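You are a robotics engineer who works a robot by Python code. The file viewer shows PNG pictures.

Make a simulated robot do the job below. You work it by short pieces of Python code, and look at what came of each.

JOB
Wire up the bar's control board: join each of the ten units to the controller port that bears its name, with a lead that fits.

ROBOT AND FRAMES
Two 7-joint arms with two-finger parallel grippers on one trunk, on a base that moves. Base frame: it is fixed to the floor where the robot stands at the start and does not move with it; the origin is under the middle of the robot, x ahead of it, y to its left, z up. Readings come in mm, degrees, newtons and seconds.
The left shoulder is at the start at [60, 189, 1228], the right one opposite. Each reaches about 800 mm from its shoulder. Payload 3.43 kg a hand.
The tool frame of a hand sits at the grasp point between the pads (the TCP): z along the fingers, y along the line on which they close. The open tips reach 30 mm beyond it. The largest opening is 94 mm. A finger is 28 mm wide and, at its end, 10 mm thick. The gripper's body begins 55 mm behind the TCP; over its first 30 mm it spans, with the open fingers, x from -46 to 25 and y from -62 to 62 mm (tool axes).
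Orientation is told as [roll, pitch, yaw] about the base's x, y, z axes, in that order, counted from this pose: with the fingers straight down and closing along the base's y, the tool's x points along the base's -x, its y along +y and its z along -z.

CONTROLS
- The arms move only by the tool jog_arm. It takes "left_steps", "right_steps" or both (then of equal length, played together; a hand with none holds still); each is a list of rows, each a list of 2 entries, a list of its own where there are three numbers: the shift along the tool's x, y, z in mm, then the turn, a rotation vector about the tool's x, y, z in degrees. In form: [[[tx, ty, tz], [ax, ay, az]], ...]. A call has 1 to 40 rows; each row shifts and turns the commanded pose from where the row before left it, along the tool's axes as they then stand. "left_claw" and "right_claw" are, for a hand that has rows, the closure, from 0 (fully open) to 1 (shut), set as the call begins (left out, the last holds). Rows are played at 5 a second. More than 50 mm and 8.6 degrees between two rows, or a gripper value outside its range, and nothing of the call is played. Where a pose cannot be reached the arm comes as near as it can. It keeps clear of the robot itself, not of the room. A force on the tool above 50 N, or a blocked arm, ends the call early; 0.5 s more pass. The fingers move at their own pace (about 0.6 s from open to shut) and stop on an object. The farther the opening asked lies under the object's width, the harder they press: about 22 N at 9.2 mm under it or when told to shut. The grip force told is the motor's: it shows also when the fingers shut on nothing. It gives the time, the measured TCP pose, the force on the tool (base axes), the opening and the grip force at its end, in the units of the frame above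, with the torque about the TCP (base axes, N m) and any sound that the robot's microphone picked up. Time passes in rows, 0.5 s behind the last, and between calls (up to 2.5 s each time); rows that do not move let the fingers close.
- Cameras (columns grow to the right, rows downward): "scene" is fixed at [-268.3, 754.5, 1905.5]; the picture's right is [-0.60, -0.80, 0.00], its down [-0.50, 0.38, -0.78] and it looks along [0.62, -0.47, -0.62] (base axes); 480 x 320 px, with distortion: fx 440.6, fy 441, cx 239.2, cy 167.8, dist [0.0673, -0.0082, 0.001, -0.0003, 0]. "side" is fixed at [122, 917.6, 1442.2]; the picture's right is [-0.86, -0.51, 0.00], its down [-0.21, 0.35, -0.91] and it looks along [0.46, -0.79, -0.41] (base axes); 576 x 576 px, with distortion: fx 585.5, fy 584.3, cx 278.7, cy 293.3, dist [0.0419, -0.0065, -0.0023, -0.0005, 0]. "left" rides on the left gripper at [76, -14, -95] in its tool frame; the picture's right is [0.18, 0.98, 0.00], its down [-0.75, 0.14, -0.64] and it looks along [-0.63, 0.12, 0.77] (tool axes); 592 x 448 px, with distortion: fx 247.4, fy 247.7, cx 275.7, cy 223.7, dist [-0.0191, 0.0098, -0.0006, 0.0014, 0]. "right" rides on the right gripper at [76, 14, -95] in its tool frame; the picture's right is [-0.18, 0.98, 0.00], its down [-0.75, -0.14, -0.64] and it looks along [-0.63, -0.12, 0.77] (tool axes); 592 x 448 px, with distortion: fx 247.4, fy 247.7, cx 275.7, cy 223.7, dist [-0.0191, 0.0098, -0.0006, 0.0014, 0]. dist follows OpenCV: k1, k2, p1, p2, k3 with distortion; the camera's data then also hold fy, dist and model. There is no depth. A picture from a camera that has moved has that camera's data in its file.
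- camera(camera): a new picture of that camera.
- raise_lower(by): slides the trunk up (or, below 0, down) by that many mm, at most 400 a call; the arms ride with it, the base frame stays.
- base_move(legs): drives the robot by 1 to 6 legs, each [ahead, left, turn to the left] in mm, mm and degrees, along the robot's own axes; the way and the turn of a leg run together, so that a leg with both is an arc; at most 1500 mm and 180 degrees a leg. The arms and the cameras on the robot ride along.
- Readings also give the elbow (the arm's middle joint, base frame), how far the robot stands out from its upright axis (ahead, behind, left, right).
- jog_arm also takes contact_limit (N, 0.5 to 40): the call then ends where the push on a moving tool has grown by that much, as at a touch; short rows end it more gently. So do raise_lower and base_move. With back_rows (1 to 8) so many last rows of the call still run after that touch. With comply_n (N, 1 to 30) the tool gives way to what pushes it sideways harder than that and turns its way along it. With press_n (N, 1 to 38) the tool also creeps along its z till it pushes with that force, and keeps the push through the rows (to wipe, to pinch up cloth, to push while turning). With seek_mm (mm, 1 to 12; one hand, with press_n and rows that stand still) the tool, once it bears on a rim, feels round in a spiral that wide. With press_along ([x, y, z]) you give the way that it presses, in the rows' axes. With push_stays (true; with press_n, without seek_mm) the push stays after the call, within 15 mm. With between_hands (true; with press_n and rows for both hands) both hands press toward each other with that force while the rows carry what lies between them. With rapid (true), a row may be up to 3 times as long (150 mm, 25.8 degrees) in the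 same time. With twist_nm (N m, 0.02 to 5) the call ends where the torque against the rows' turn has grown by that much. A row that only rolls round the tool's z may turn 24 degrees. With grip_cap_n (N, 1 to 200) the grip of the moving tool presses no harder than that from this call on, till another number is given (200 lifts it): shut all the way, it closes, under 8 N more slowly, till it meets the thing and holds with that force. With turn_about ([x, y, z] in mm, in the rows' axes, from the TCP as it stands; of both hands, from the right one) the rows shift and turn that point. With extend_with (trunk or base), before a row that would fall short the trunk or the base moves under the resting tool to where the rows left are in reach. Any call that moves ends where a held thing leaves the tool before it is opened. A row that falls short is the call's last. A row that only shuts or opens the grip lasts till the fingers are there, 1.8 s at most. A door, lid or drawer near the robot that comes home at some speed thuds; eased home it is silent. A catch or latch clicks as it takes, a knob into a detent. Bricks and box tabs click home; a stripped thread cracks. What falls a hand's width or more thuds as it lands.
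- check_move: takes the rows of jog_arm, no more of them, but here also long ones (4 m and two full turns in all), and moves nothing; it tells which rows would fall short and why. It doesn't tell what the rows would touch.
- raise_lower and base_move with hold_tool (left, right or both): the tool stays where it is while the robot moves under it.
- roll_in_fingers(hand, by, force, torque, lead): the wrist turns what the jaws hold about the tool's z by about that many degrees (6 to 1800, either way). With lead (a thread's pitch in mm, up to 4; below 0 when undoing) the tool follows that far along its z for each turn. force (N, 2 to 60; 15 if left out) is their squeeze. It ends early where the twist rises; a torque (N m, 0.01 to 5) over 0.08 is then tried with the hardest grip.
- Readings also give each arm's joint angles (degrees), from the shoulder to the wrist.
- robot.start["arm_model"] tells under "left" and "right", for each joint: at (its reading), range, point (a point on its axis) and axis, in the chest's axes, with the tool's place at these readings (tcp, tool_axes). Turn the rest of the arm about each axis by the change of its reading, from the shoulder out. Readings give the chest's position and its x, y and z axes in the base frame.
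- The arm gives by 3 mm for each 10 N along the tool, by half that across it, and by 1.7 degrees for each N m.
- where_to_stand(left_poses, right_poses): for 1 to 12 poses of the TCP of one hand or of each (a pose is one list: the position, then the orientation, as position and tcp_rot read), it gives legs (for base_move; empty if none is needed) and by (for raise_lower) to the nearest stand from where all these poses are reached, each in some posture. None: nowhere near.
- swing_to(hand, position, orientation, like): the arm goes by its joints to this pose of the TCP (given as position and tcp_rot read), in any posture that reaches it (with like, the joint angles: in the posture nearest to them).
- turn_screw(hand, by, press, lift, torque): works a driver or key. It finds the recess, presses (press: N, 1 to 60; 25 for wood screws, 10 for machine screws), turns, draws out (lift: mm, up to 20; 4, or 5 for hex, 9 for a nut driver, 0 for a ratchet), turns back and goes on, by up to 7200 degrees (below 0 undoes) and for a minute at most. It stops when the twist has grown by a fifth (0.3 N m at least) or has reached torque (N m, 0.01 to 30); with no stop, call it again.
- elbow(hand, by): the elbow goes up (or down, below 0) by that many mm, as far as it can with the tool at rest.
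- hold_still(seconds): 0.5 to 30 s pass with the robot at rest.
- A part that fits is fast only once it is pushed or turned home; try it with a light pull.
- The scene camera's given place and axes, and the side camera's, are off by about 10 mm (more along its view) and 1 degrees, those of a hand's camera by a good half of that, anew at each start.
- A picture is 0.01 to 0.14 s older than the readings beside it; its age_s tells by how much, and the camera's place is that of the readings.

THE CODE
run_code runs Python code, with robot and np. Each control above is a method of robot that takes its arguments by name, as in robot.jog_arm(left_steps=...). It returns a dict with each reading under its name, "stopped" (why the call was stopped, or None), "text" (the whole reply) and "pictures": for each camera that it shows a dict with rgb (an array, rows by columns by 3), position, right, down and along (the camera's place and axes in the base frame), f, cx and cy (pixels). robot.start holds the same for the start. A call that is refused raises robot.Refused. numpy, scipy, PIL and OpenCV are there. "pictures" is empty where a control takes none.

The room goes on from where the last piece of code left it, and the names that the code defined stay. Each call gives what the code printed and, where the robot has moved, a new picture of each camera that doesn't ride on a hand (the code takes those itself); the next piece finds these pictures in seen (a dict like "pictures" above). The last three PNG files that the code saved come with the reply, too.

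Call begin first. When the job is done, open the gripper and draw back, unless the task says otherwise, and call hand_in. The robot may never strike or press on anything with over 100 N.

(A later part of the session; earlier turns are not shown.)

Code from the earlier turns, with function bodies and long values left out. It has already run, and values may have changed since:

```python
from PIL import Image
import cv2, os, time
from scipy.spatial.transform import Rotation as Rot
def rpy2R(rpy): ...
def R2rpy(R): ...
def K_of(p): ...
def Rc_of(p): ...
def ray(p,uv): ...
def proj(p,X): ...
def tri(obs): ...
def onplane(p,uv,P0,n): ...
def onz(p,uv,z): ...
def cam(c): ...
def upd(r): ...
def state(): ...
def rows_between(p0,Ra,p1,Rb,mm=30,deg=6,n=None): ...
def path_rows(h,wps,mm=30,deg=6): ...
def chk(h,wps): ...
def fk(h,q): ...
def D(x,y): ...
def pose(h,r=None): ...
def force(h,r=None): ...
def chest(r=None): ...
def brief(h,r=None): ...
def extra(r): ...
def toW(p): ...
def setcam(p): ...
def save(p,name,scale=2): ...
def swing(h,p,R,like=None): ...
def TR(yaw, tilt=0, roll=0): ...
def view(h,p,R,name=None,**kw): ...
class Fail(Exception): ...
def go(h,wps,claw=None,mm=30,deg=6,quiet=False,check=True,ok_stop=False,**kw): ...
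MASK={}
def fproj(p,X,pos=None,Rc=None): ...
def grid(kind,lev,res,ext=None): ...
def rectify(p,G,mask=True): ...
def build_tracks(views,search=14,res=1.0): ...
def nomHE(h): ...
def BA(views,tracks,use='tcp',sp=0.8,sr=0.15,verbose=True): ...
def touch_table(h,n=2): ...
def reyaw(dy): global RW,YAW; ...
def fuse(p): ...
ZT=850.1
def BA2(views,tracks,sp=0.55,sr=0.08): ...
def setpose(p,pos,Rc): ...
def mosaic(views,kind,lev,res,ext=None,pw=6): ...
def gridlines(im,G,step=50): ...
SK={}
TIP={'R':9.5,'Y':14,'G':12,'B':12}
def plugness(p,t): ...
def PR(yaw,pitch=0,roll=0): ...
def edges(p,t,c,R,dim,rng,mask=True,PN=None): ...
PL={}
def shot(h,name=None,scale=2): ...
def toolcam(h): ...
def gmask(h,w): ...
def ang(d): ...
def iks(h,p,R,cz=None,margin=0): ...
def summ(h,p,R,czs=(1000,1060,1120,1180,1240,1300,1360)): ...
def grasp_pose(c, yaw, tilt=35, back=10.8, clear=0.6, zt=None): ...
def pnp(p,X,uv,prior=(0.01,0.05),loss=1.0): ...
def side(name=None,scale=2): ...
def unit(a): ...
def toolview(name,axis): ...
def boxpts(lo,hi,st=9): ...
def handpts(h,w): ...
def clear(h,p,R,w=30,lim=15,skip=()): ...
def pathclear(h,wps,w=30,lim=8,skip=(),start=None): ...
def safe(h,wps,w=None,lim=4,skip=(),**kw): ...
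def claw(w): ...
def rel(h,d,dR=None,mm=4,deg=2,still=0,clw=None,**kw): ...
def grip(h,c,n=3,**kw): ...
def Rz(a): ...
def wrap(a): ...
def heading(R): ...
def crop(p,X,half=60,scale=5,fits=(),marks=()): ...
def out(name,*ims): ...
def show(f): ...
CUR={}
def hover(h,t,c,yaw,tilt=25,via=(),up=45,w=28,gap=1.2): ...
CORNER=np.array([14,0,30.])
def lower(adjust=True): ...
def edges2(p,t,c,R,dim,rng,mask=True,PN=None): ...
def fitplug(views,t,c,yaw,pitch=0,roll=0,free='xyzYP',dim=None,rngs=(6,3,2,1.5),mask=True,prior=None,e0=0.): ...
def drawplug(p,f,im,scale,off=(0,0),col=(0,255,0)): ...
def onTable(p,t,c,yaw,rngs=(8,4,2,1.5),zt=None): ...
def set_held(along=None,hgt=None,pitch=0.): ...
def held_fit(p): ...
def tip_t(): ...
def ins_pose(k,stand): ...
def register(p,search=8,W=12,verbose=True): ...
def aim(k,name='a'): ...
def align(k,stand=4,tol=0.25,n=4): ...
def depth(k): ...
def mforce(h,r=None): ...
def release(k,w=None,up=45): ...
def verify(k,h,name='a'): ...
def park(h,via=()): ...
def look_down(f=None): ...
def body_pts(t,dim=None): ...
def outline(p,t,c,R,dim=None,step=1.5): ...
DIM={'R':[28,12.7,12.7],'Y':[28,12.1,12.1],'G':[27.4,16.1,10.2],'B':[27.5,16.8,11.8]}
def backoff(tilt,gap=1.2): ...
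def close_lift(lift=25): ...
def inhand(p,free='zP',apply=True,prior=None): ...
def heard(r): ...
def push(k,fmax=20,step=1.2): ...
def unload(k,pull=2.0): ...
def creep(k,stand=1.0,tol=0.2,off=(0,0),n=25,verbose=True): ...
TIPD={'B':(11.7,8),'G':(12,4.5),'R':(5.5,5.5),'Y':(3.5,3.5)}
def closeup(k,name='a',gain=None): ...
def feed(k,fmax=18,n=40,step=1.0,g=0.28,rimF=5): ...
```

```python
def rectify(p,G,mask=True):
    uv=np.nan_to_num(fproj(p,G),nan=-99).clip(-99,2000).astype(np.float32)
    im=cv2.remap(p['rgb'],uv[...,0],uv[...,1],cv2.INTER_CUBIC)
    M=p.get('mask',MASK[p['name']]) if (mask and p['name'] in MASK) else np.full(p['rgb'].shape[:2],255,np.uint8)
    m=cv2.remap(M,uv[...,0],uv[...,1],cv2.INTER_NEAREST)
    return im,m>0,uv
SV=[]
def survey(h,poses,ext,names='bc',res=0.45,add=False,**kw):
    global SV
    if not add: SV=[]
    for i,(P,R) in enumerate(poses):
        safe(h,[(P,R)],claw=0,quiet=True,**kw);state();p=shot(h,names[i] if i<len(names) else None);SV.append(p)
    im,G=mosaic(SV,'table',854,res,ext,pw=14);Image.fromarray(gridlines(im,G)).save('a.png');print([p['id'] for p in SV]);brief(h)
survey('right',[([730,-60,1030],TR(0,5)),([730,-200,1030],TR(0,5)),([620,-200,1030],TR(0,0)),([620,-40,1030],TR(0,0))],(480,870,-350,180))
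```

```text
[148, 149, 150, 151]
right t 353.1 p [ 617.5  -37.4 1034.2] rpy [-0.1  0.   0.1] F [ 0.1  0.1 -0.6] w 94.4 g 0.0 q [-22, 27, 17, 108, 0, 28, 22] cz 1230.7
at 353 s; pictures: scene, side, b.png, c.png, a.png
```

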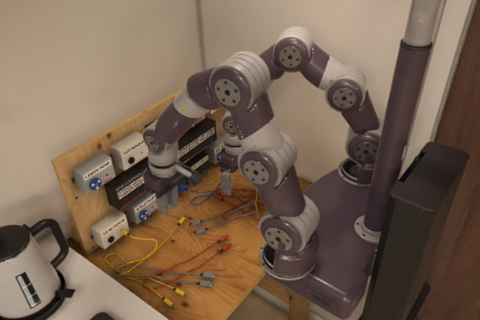

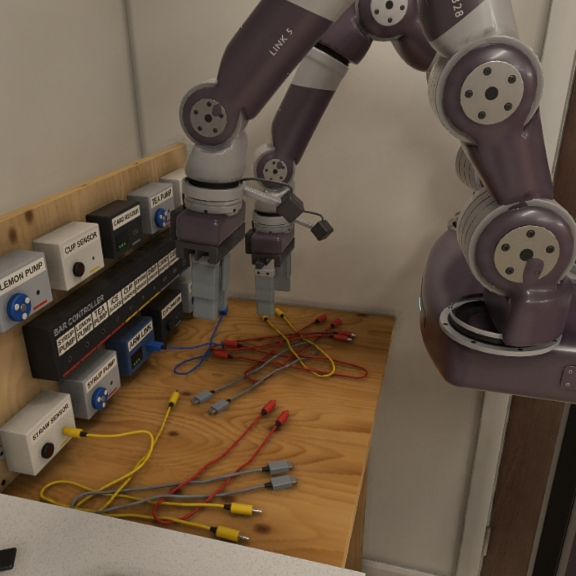

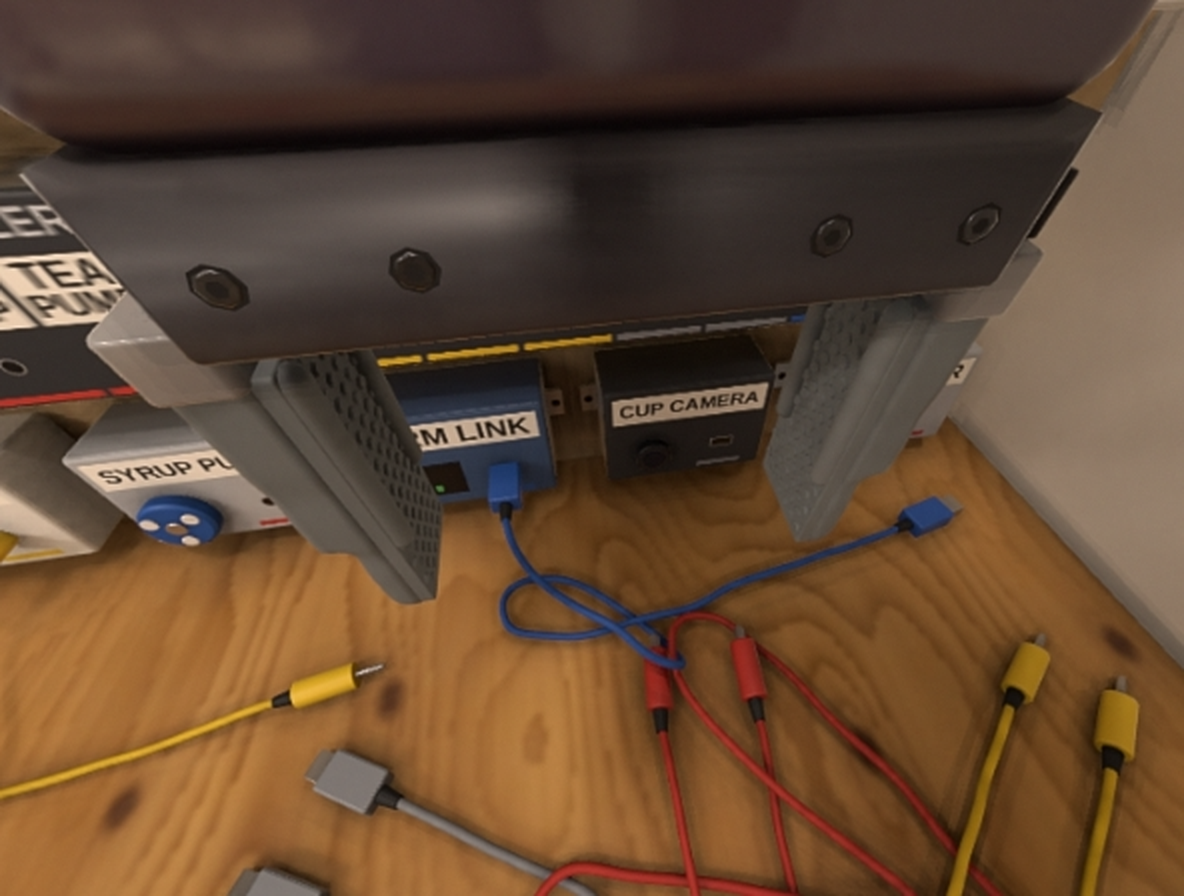

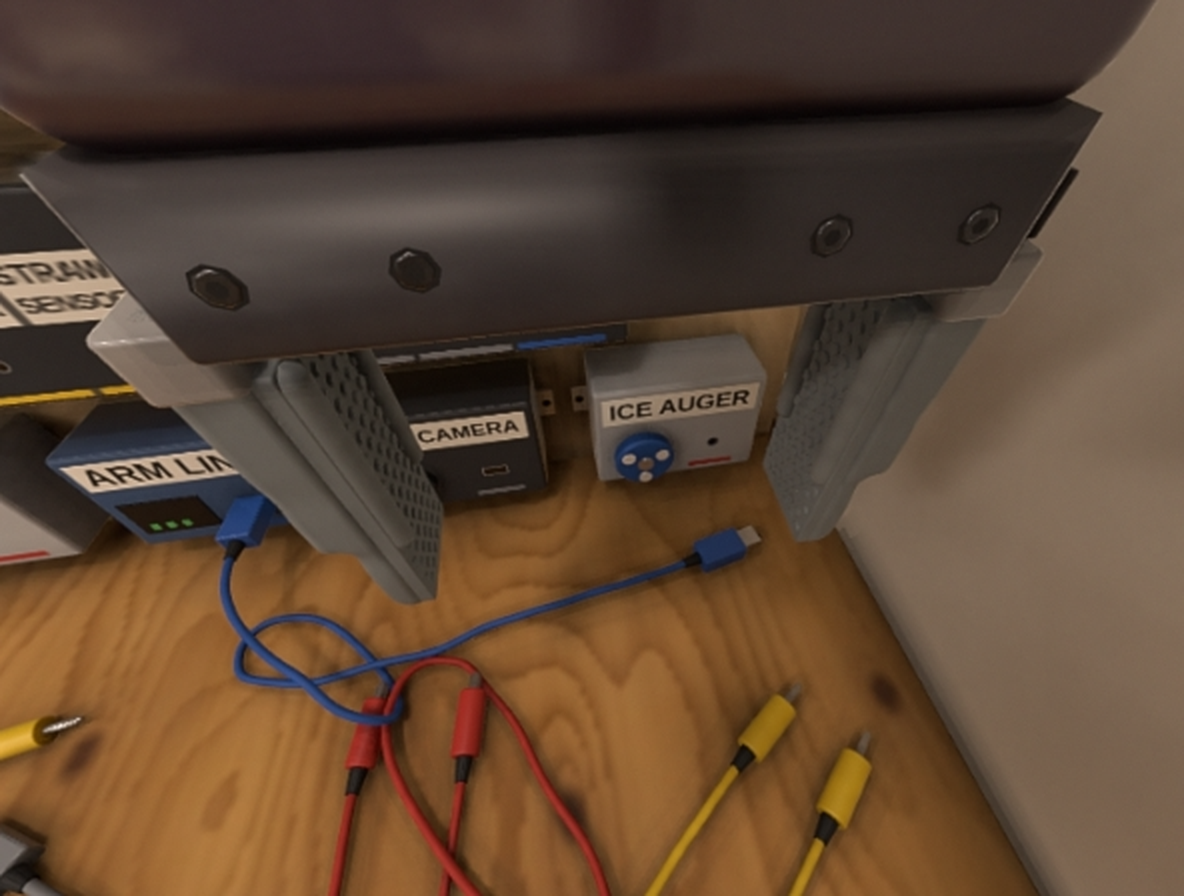

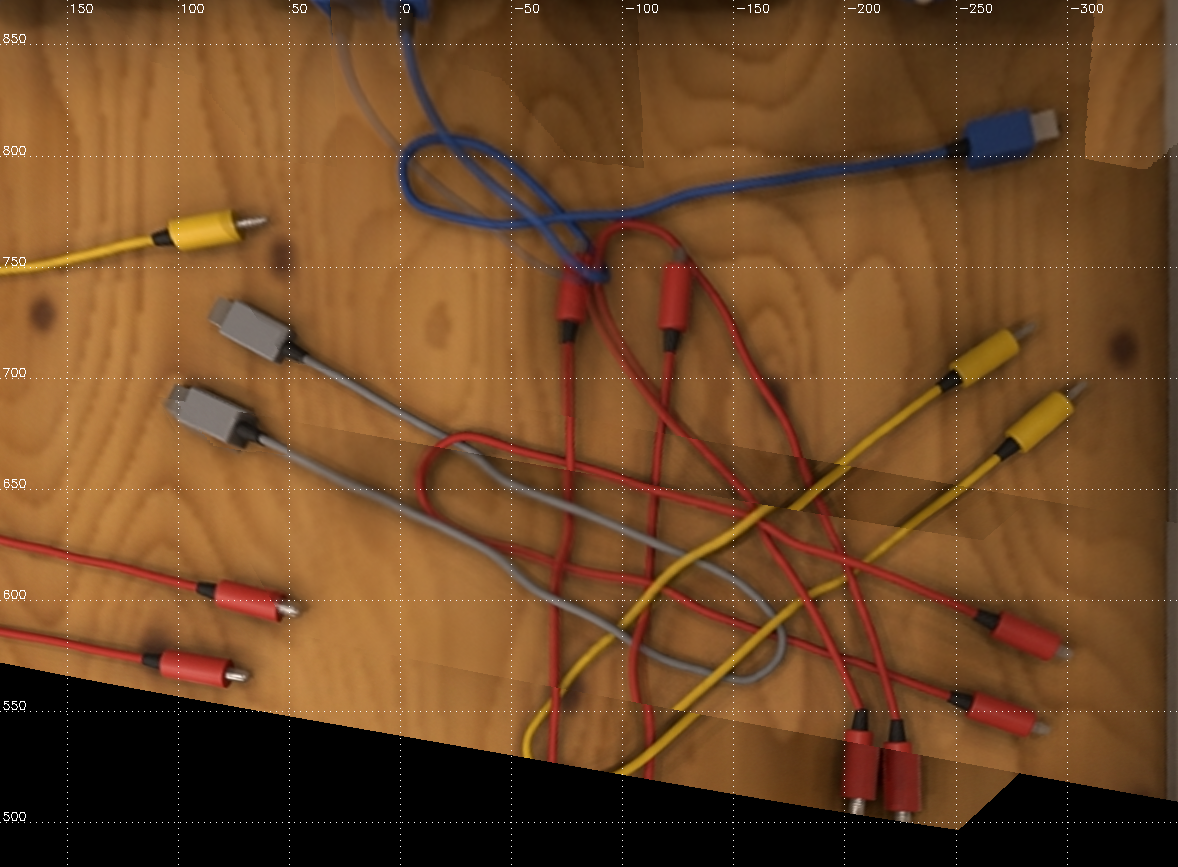

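```python
HB={'left':1.0,'right':0.7};TIP['B']=11.2
YO={'left':0.05,'right':0.3}
def set_held(along=None,hgt=None,pitch=0.):
    t,tilt=CUR['t'],CUR['tilt'];R=TR(0,tilt)
    along=CUR['e'][0] if along is None else along;hgt=DIM[t][2]/2 if hgt is None else hgt
    CUR['ct']=CORNER+R.T@np.array([along,YO[CUR['h']],hgt]);CUR['Rt']=R.T@PR(0,pitch);CUR['hp']=(along,hgt,pitch)
def place(c,yaw,via=(),up=30,w=None,away=60):
    h=CUR['h'];R=Rz(yaw)@CUR['Rt'].T;P=np.array([c[0],c[1],ZT+DIM[CUR['t']][2]/2])-R@CUR['ct']
    safe(h,list(via)+[(P+[0,0,up],R),(P+[0,0,7],R)],contact_limit=4,quiet=True,lim=2)
    r=rel(h,[0,0,-12],mm=1,contact_limit=2.5);brief(h)
    grip(h,claw(w or DIM[CUR['t']][1]+10),5);rel(h,[0,0,20],mm=4,contact_limit=4);rel(h,[0,0,away-20],mm=10);state();return shot(h,'b')
park('right',[([600,-120,1090],TR(0,3))])
f=PL['YB2'];CUR['name']='YB2'
hover('left','Y',f['c'],-77.5,25,via=[([700,150,1010],TR(-55,20))],w=26);e=lower();close_lift(20)
```

```text
right t 355.6 p [ 610.8 -175.6 1149.1] rpy [ 0.2 -4.8  0.1] F [1.  0.3 0.4] w 94.4 g 0.1 q [0, 7, 12, 118, 0, 39, -1] cz 1230.7 
clear [(1.1, 'finger', 'table')]
left t 359.1 p [759.8  95.3 929. ] rpy [  0.1 -25.1 -77.6] F [-0.6 -0.   0. ] w 25.7 g 0.1 q [-3, 63, 3, 86, 51, 32, -119] cz 1230.7 
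c [764.5  85.3 856.2] yaw -80.3 pitch 0.0 rms 0.44 n [(152, 0.73)]
16 up c [763.8  87.4 856.2] yaw -80.4 pitch 0.0 rms 0.57 n [(153, 0.52)]
left t 365.3 p [762.1  99.3 883.7] rpy [ -0.2 -25.  -80.4] F [ 0.8 -0.   0.1] w 25.7 g 0.2 q [-2, 70, 4, 78, 51, 32, -123] cz 1230.7 STOP: stopped in row 10 (left hand): the force on the tool changed by as much as was asked; the commanded pose now lies on the row's line, as far along as the tool got
corner z 0.2
c [764.2  87.6 857.4] yaw -78.6 pitch 0.0 rms 0.64 n [(154, 0.5)]
plug middle from corner: along 13.2 (want 12.8) side 0.2 up 7.0 yaw diff 1.8
left t 367.4 p [761.9  99.3 881.9] rpy [ -0.2 -25.  -80.4] F [1.  0.7 0.6] w 11.8 g 21.6 q [-2, 71, 4, 78, 50, 33, -122] cz 1230.7 
left t 369.6 p [762.   97.1 902. ] rpy [ -0.2 -25.  -80.4] F [-0.  -0.4  0. ] w 11.8 g 21.7 q [-2, 68, 3, 80, 49, 33, -121] cz 1230.7
at 370 s; pictures: scene, side, a.png, b.png
```

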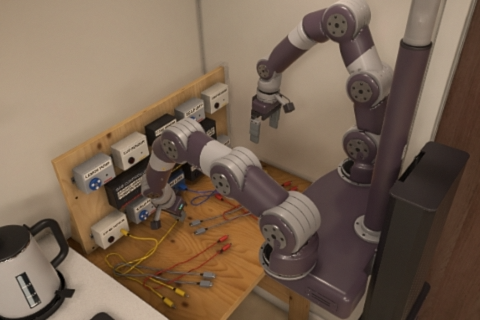

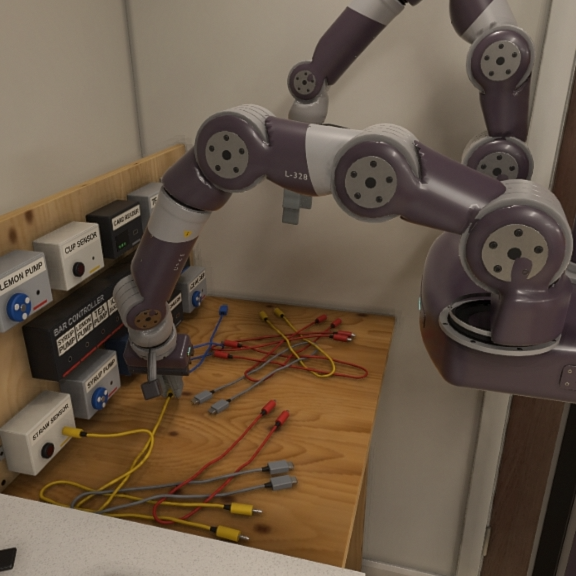

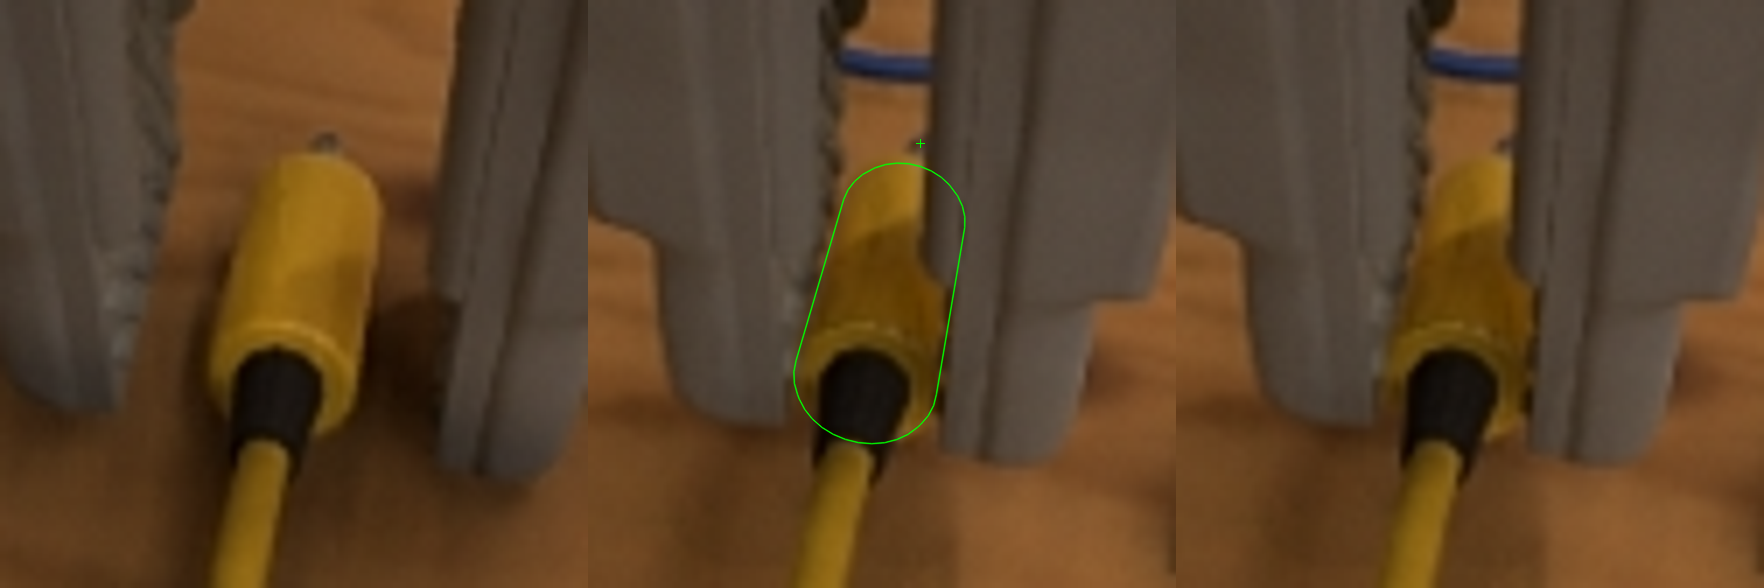

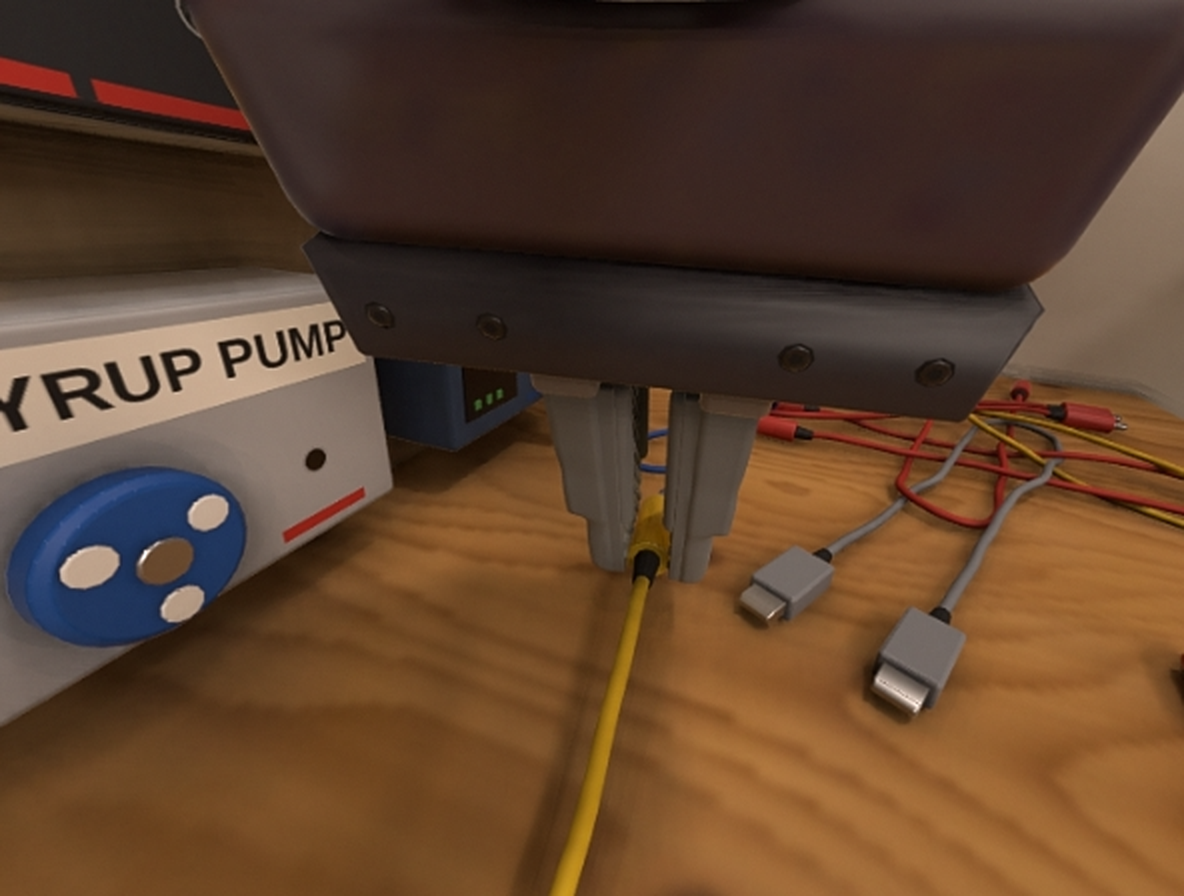

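```python
p=place([668,160],-90,via=[([690,170,915],TR(-88,25))])
f=onTable(p,'Y',[668,160],-90);print(show(f));PL['YB2']=f;save(p,'c')
CUR['name']='RB1'
gp,gR=grasp_pose([740,-77],-3,25,12.8);print(summ('left',gp,gR))
hover('left','R',[738,-77],-3,25,via=[([690,120,990],TR(-45,22)),([710,-50,990],TR(-8,25))],w=22,up=60)
```

```text
left t 378.7 p [668.4 176.5 882.1] rpy [ -0.  -25.  -89.9] F [-0.2  0.1  0.2] w 11.8 g 21.9 q [8, 58, 16, 93, 58, 30, -153] cz 1229.4 STOP: stopped in row 9 (left hand): the force on the tool changed by as much as was asked; the commanded pose now lies on the row's line, as far along as the tool got
c [666.9 160.4 856.2] yaw -89.4 pitch 0.0 rms 0.35 n [(156, 0.85)]
 | 1000: q6 31..50 q5 -21 q7 48 | 1060: q6 23..47 q5 -24 q7 52 | 1120: q6 18..40 q5 -30 q7 58 | 1180: q6 15..35 q5 -35 q7 65 | 1240: q6 14..30 q5 -43 q7 73 | 1300: q6 13..26 q5 -50 q7 80 | 1360: q6 14..23 q5 -52 q7 82
clear [(1.1, 'finger', 'table')]
left t 387.5 p [723.4 -78.2 944.8] rpy [  0.1 -24.9  -3. ] F [-0.   0.2 -0.2] w 21.9 g 0.2 q [-38, 46, 33, 69, 130, -18, -99] cz 1230.3 
c [737.2 -77.5 856.4] yaw -6.2 pitch 0.0 rms 0.45 n [(157, 0.56)]
at 388 s; pictures: scene, side, c.png, a.png, b.png
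```

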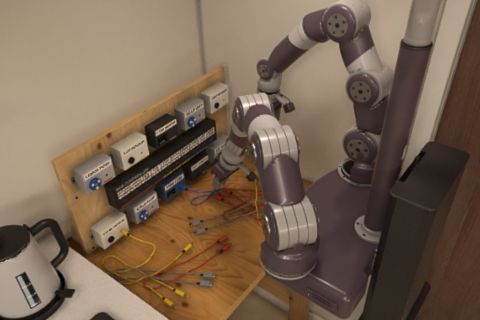

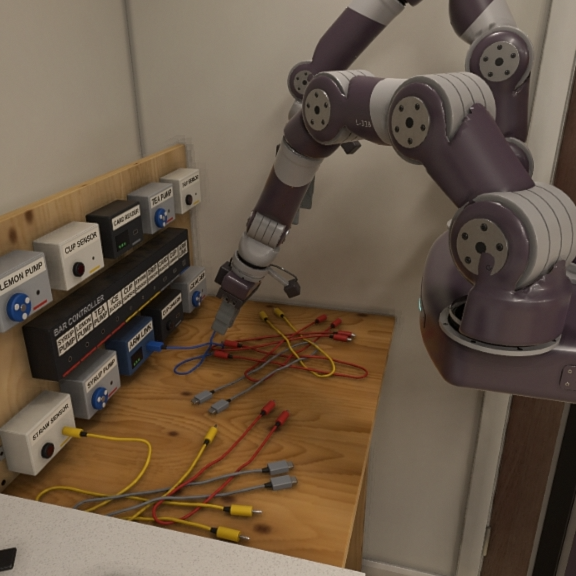

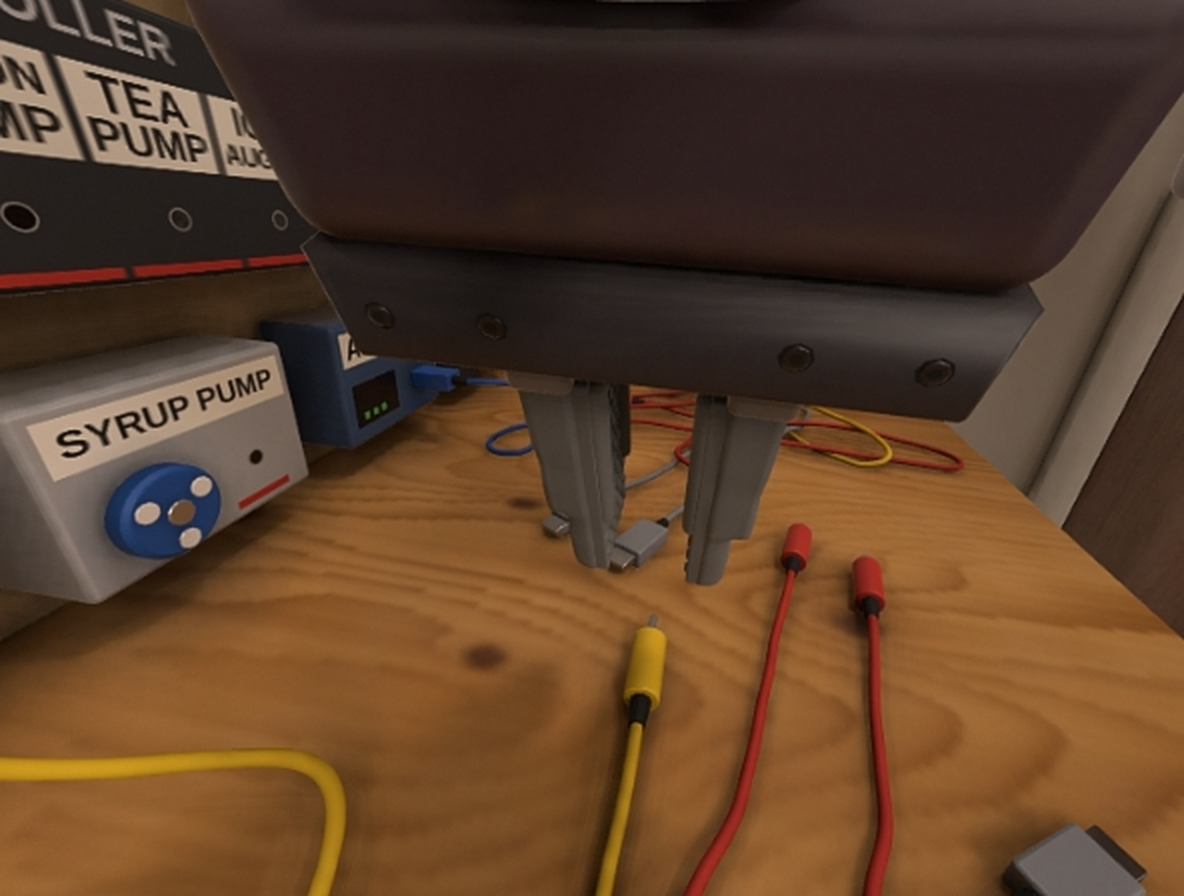

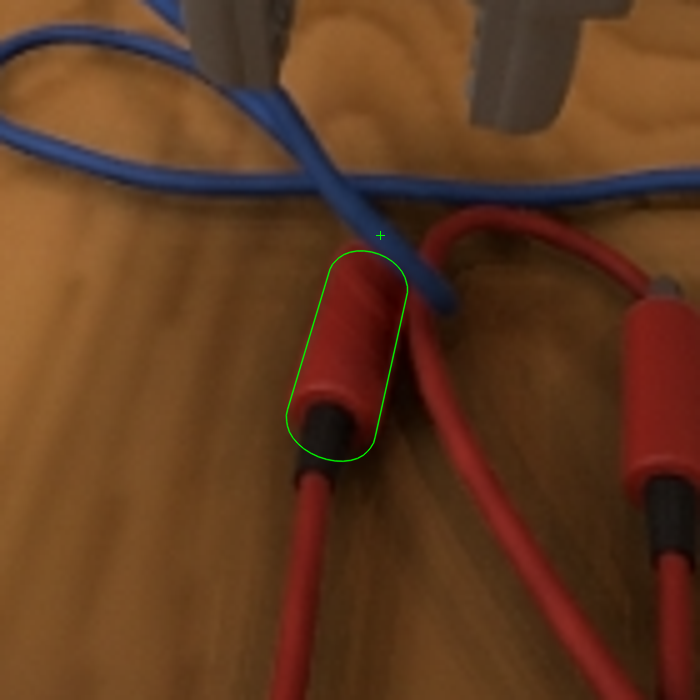

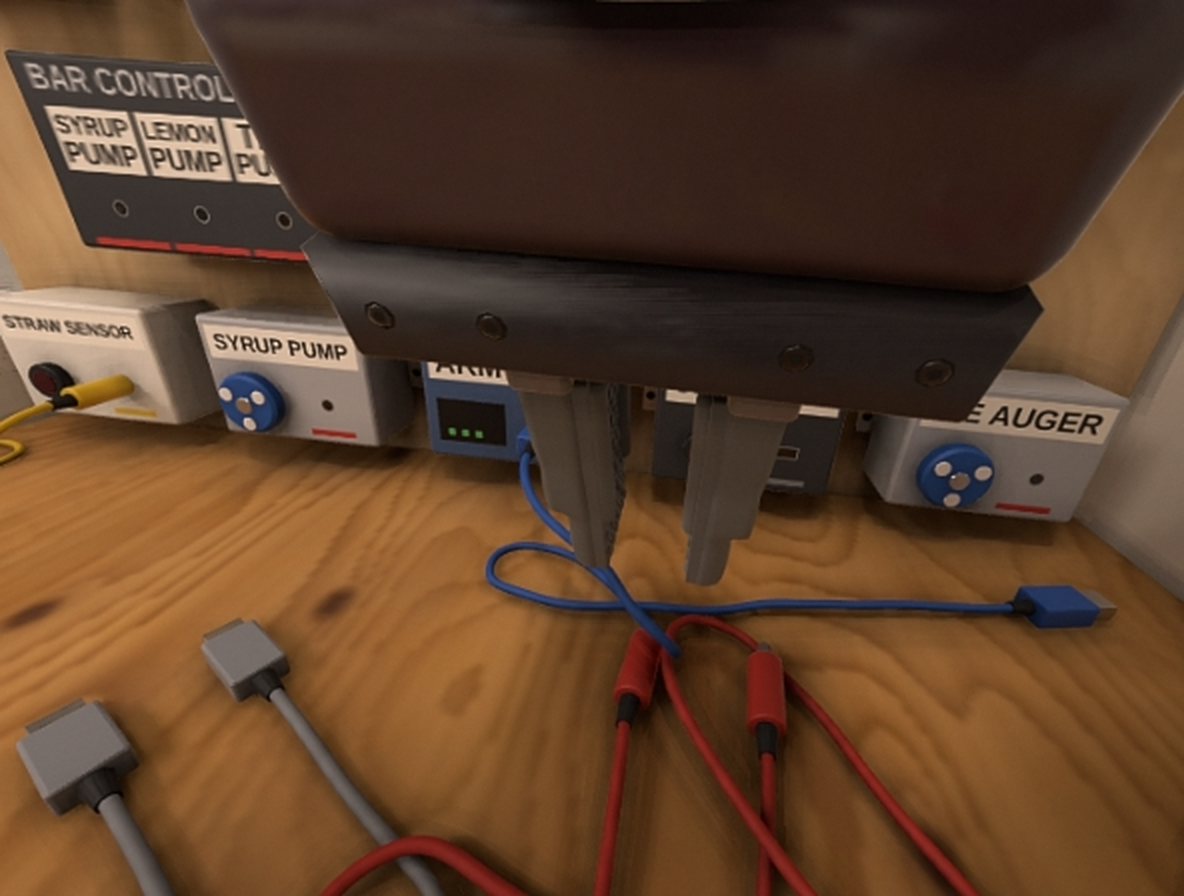

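```python
def best_q(h,p,R,pos=True,want=None):
    s=iks(h,p,R,None,3);s=s[s[:,5]>0] if pos else s[s[:,5]<0]
    if len(s)==0: return None
    sc=np.abs(np.abs(s[:,5])-(want or 30))+2*np.maximum(0,15-s[:,7])+0.1*np.abs(s[:,2]-35)
    return s[np.argmin(sc),:7]
def reposture(h,p=None,R=None,want=30):
    p0,R0_=pose(h);p=p0 if p is None else np.array(p,float);R=R0_ if R is None else R
    q=best_q(h,p,R,want=want);print('like',q.round(0));return swing(h,p,R,q)
safe('left',[([700,-70,1030],None)])
reposture('left')
def corner_pose(k,yaw,tilt):
    R=TR(yaw,tilt);return np.array(k,float)-R@CORNER,R
gp,gR=corner_pose([700,-74.5,ZT],-3,20)
safe('left',[(gp+[0,0,25],gR)],claw=claw(14));state();p=shot('left');register(p)
out('a',crop(p,[715,-76,853],60,7,marks=[[700,-74.5,853],[700,-74.5-7,850],[700,-74.5-17,850],[726,-74.5-18,862]]))
```

```text
left t 389.6 p [ 700.4  -69.2 1027.8] rpy [  0.  -25.   -3.2] F [-0.6  0.9  0.2] w 21.9 g 0.0 q [-39, 31, 30, 82, 137, -21, -106] cz 1230.0 
like [-39.  17.  63.  53. -30.  29.  60.]
left t 393.0 p [ 700.6  -67.8 1026.8] rpy [  0.2 -25.   -3.3] F [-0.6  0.3  0.7] w 21.9 g 0.1 q [-39, 17, 63, 54, -31, 29, 60] cz 1228.2 
left t 394.1 p [703.6 -77.1 907.3] rpy [ -0.  -19.9  -3.2] F [-0.9  0.   0. ] w 13.7 g 0.1 q [-38, 40, 59, 43, -28, 24, 60] cz 1228.3 
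register n 40 med 0.11 dtcp [-0.86  0.42 -0.53] drot [-0.04  0.09  0.06]
at 395 s; pictures: scene, side, a.png
```

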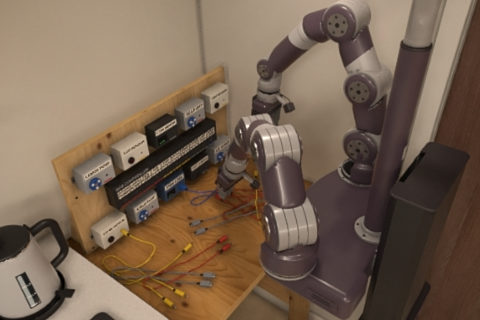

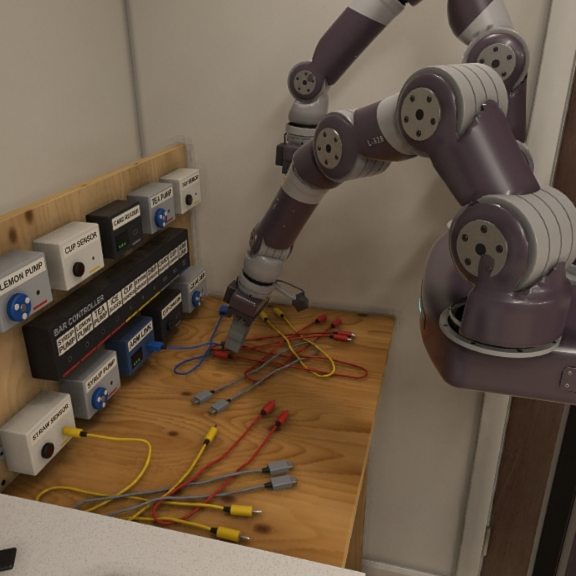

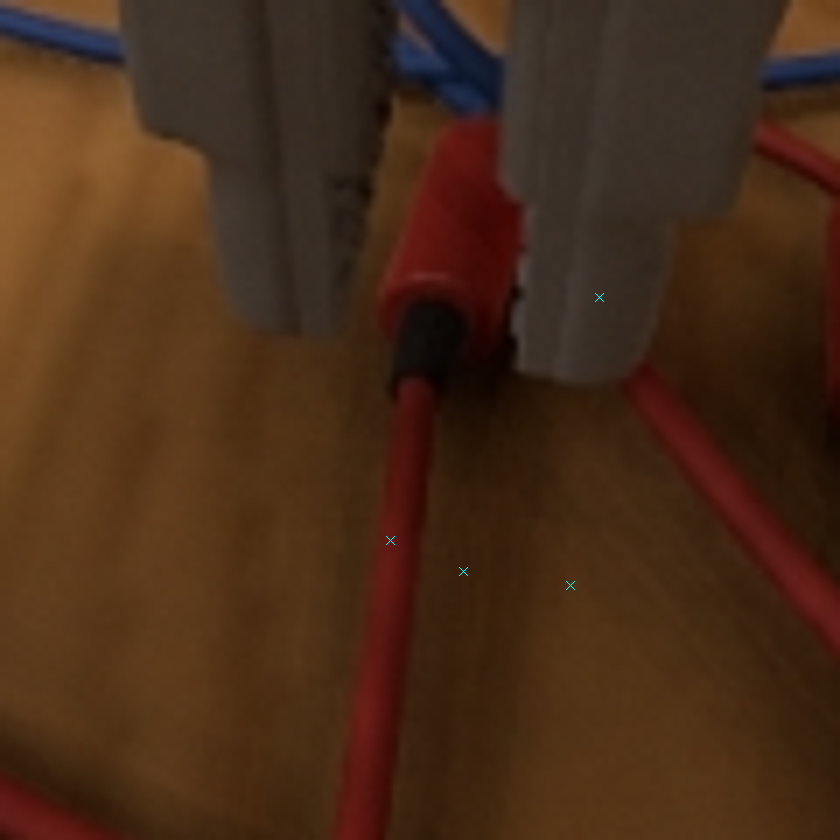

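```python
gp,gR=corner_pose([692,-75,ZT],-3,20)
d=gp-p['tp'];rel('left',[d[0],d[1],0]);r=rel('left',[0,0,d[2]+4],mm=3,contact_limit=4)
if not r['stopped']: r=rel('left',[0,0,-8],mm=0.7,contact_limit=2.5)
brief('left');grip('left',1,6);brief('left');shot('left','c')
rel('left',[-8,4,2],mm=2,contact_limit=4);r=rel('left',[-4,22,0],Rz(22),mm=2,contact_limit=4);brief('left')
r=rel('left',[0,0,-3],mm=0.7,contact_limit=2.5);grip('left',claw(22),5);rel('left',[0,0,25],mm=4,contact_limit=4);rel('left',[10,5,25],mm=8);state();p=shot('left','b');brief('left')
```

```text
left t 400.8 p [696.6 -76.  882.7] rpy [ -0.2 -20.   -3.2] F [ 1.1 -0.   0.1] w 13.7 g 0.0 q [-38, 43, 60, 41, -31, 22, 63] cz 1228.7 STOP: stopped in row 12 (left hand): the force on the tool changed by as much as was asked; the commanded pose now lies on the row's line, as far along as the tool got
left t 402.4 p [693.9 -76.5 884.4] rpy [ -0.2 -19.9  -3.2] F [ 0.2 -0.3  0.7] w 3.2 g 22.1 q [-38, 42, 61, 41, -31, 22, 63] cz 1228.8 
left t 406.8 p [683.7 -49.5 884.9] rpy [ -0.4 -20.   19. ] F [-0.4 -0.9  0.7] w 3.2 g 22.5 q [-39, 40, 66, 37, -35, 31, 87] cz 1228.8 
left t 413.6 p [691.9 -45.3 934.3] rpy [ -0.2 -19.9  18.9] F [-0.4  0.3 -0.2] w 22.4 g 0.0 q [-38, 31, 66, 42, -31, 34, 83] cz 1228.8
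at 414 s; pictures: scene, side, c.png, b.png
```

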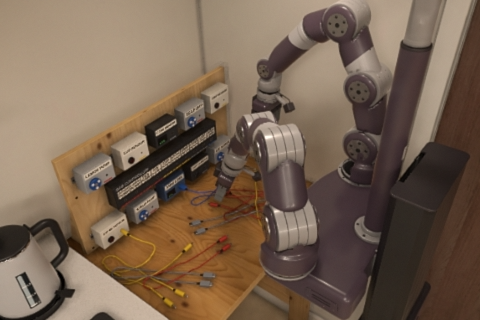

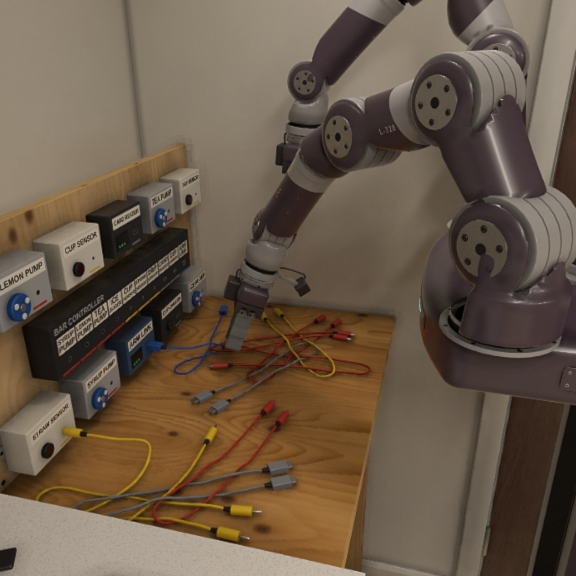

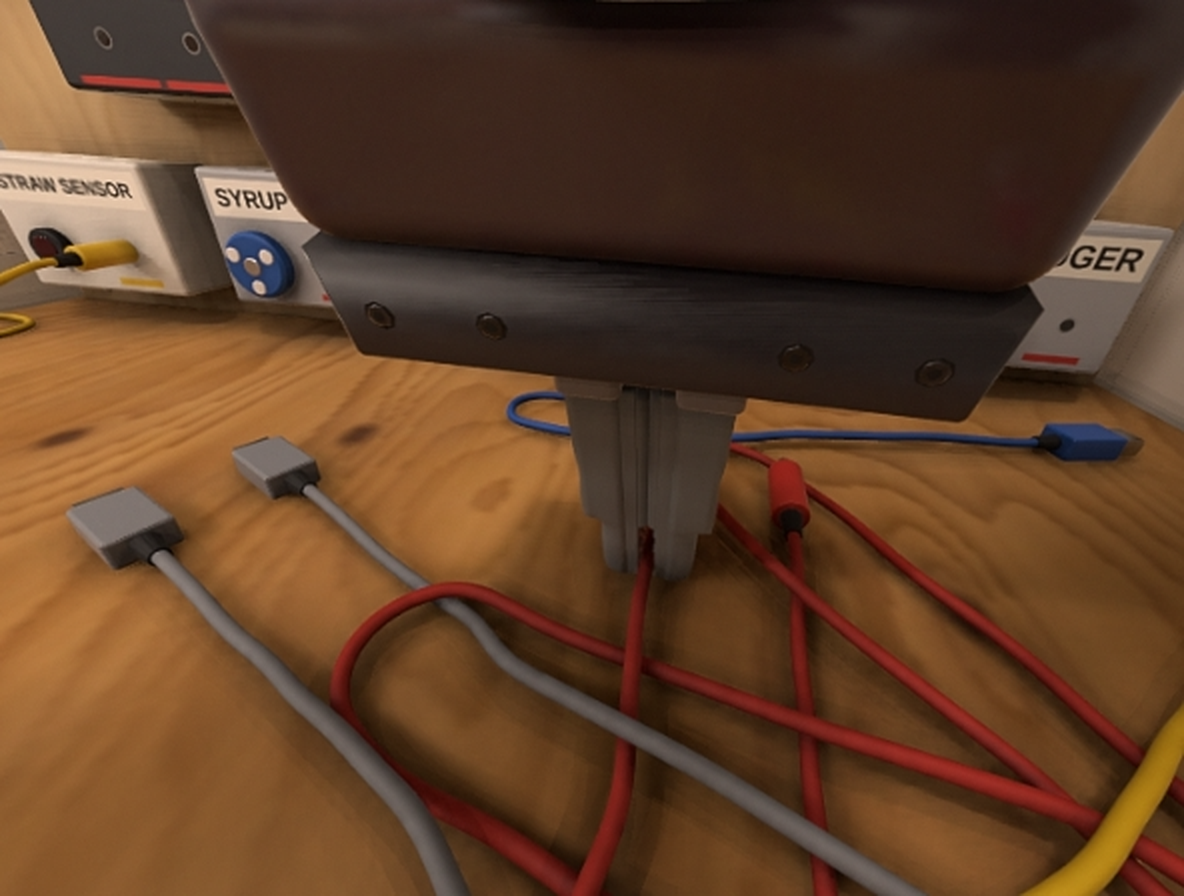

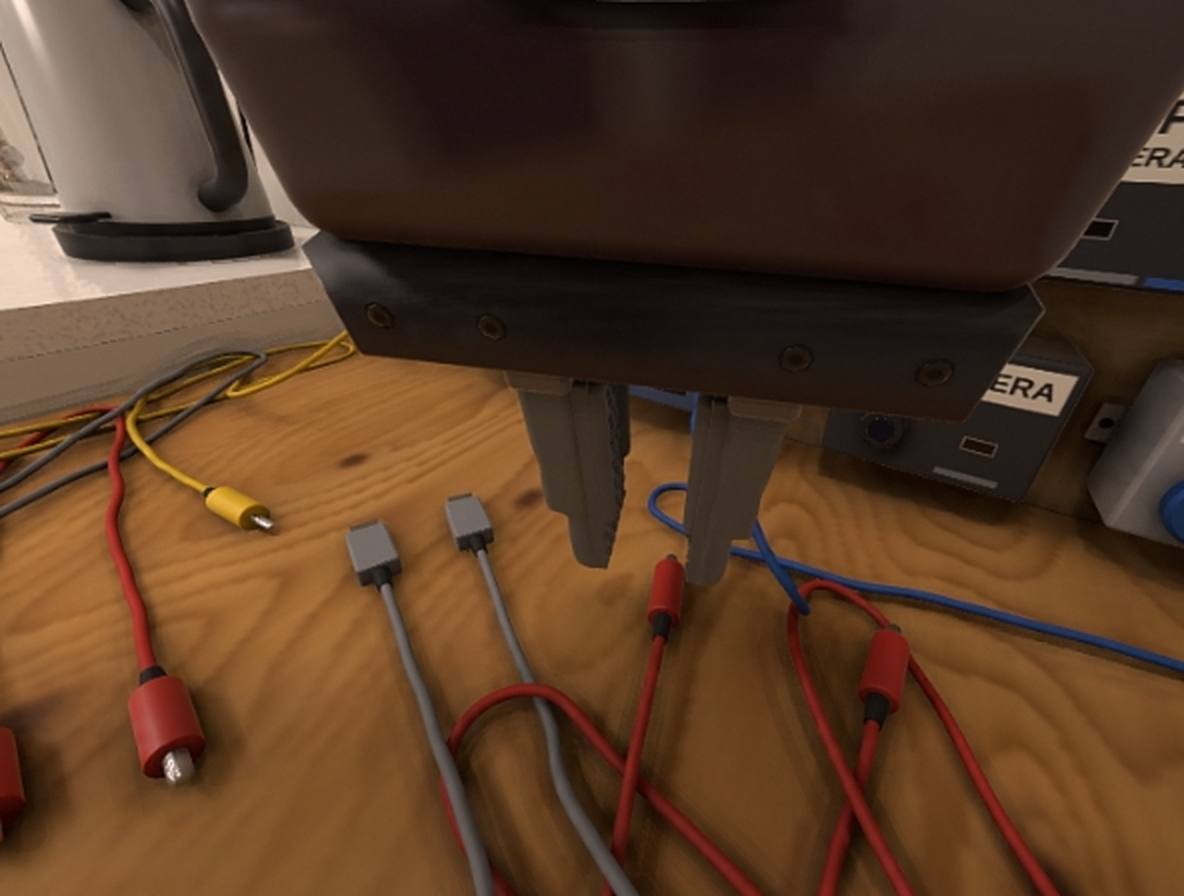

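```python
def find(p,t,rear,front,rngs=(6,3,2,1.5)):
    z=ZT+DIM[t][2]/2;a=onz(p,D(*rear),z);b=onz(p,D(*front),z);c=(a+b)/2;y=np.degrees(np.arctan2(*(b-a)[[1,0]]))
    f=onTable(p,t,c,y,rngs);print('guess',c.round(1),round(y),show(f));return f
f=find(p,'R',(662,615),(670,570))
hover('left','R',f['c'],f['yaw'],25,w=26,up=40);e=lower()
```

```text
guess [728.4 -38.3 856.4] 18 c [727.8 -38.7 856.4] yaw 20.0 pitch 0.0 rms 0.26 n [(160, 0.64)]
clear [(1.1, 'finger', 'table')]
left t 414.4 p [718.  -42.1 923.9] rpy [  0.1 -25.2  19.8] F [ 0.4 -0.1  0.6] w 26.4 g 0.2 q [-38, 37, 66, 36, -40, 34, 90] cz 1228.8 
c [727.8 -37.8 856.4] yaw 19.9 pitch 0.0 rms 0.24 n [(161, 0.8)]
16 up c [728.  -38.2 856.4] yaw 20.1 pitch 0.0 rms 0.49 n [(162, 0.8)]
left t 420.3 p [715.1 -43.9 882.8] rpy [  0.  -24.7  19.9] F [ 0.3  0.2 -0.6] w 26.4 g 0.0 q [-38, 44, 64, 32, -41, 32, 92] cz 1228.7 STOP: stopped in row 8 (left hand): the force on the tool changed by as much as was asked; the commanded pose now lies on the row's line, as far along as the tool got
corner z -0.9
c [726.5 -39.1 856.6] yaw 19.2 pitch 0.0 rms 0.67 n [(163, 0.79)]
plug middle from corner: along 11.8 (want 12.8) side -0.2 up 7.4 yaw diff -0.7
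at 421 s; pictures: scene, side, b.png, a.png
```

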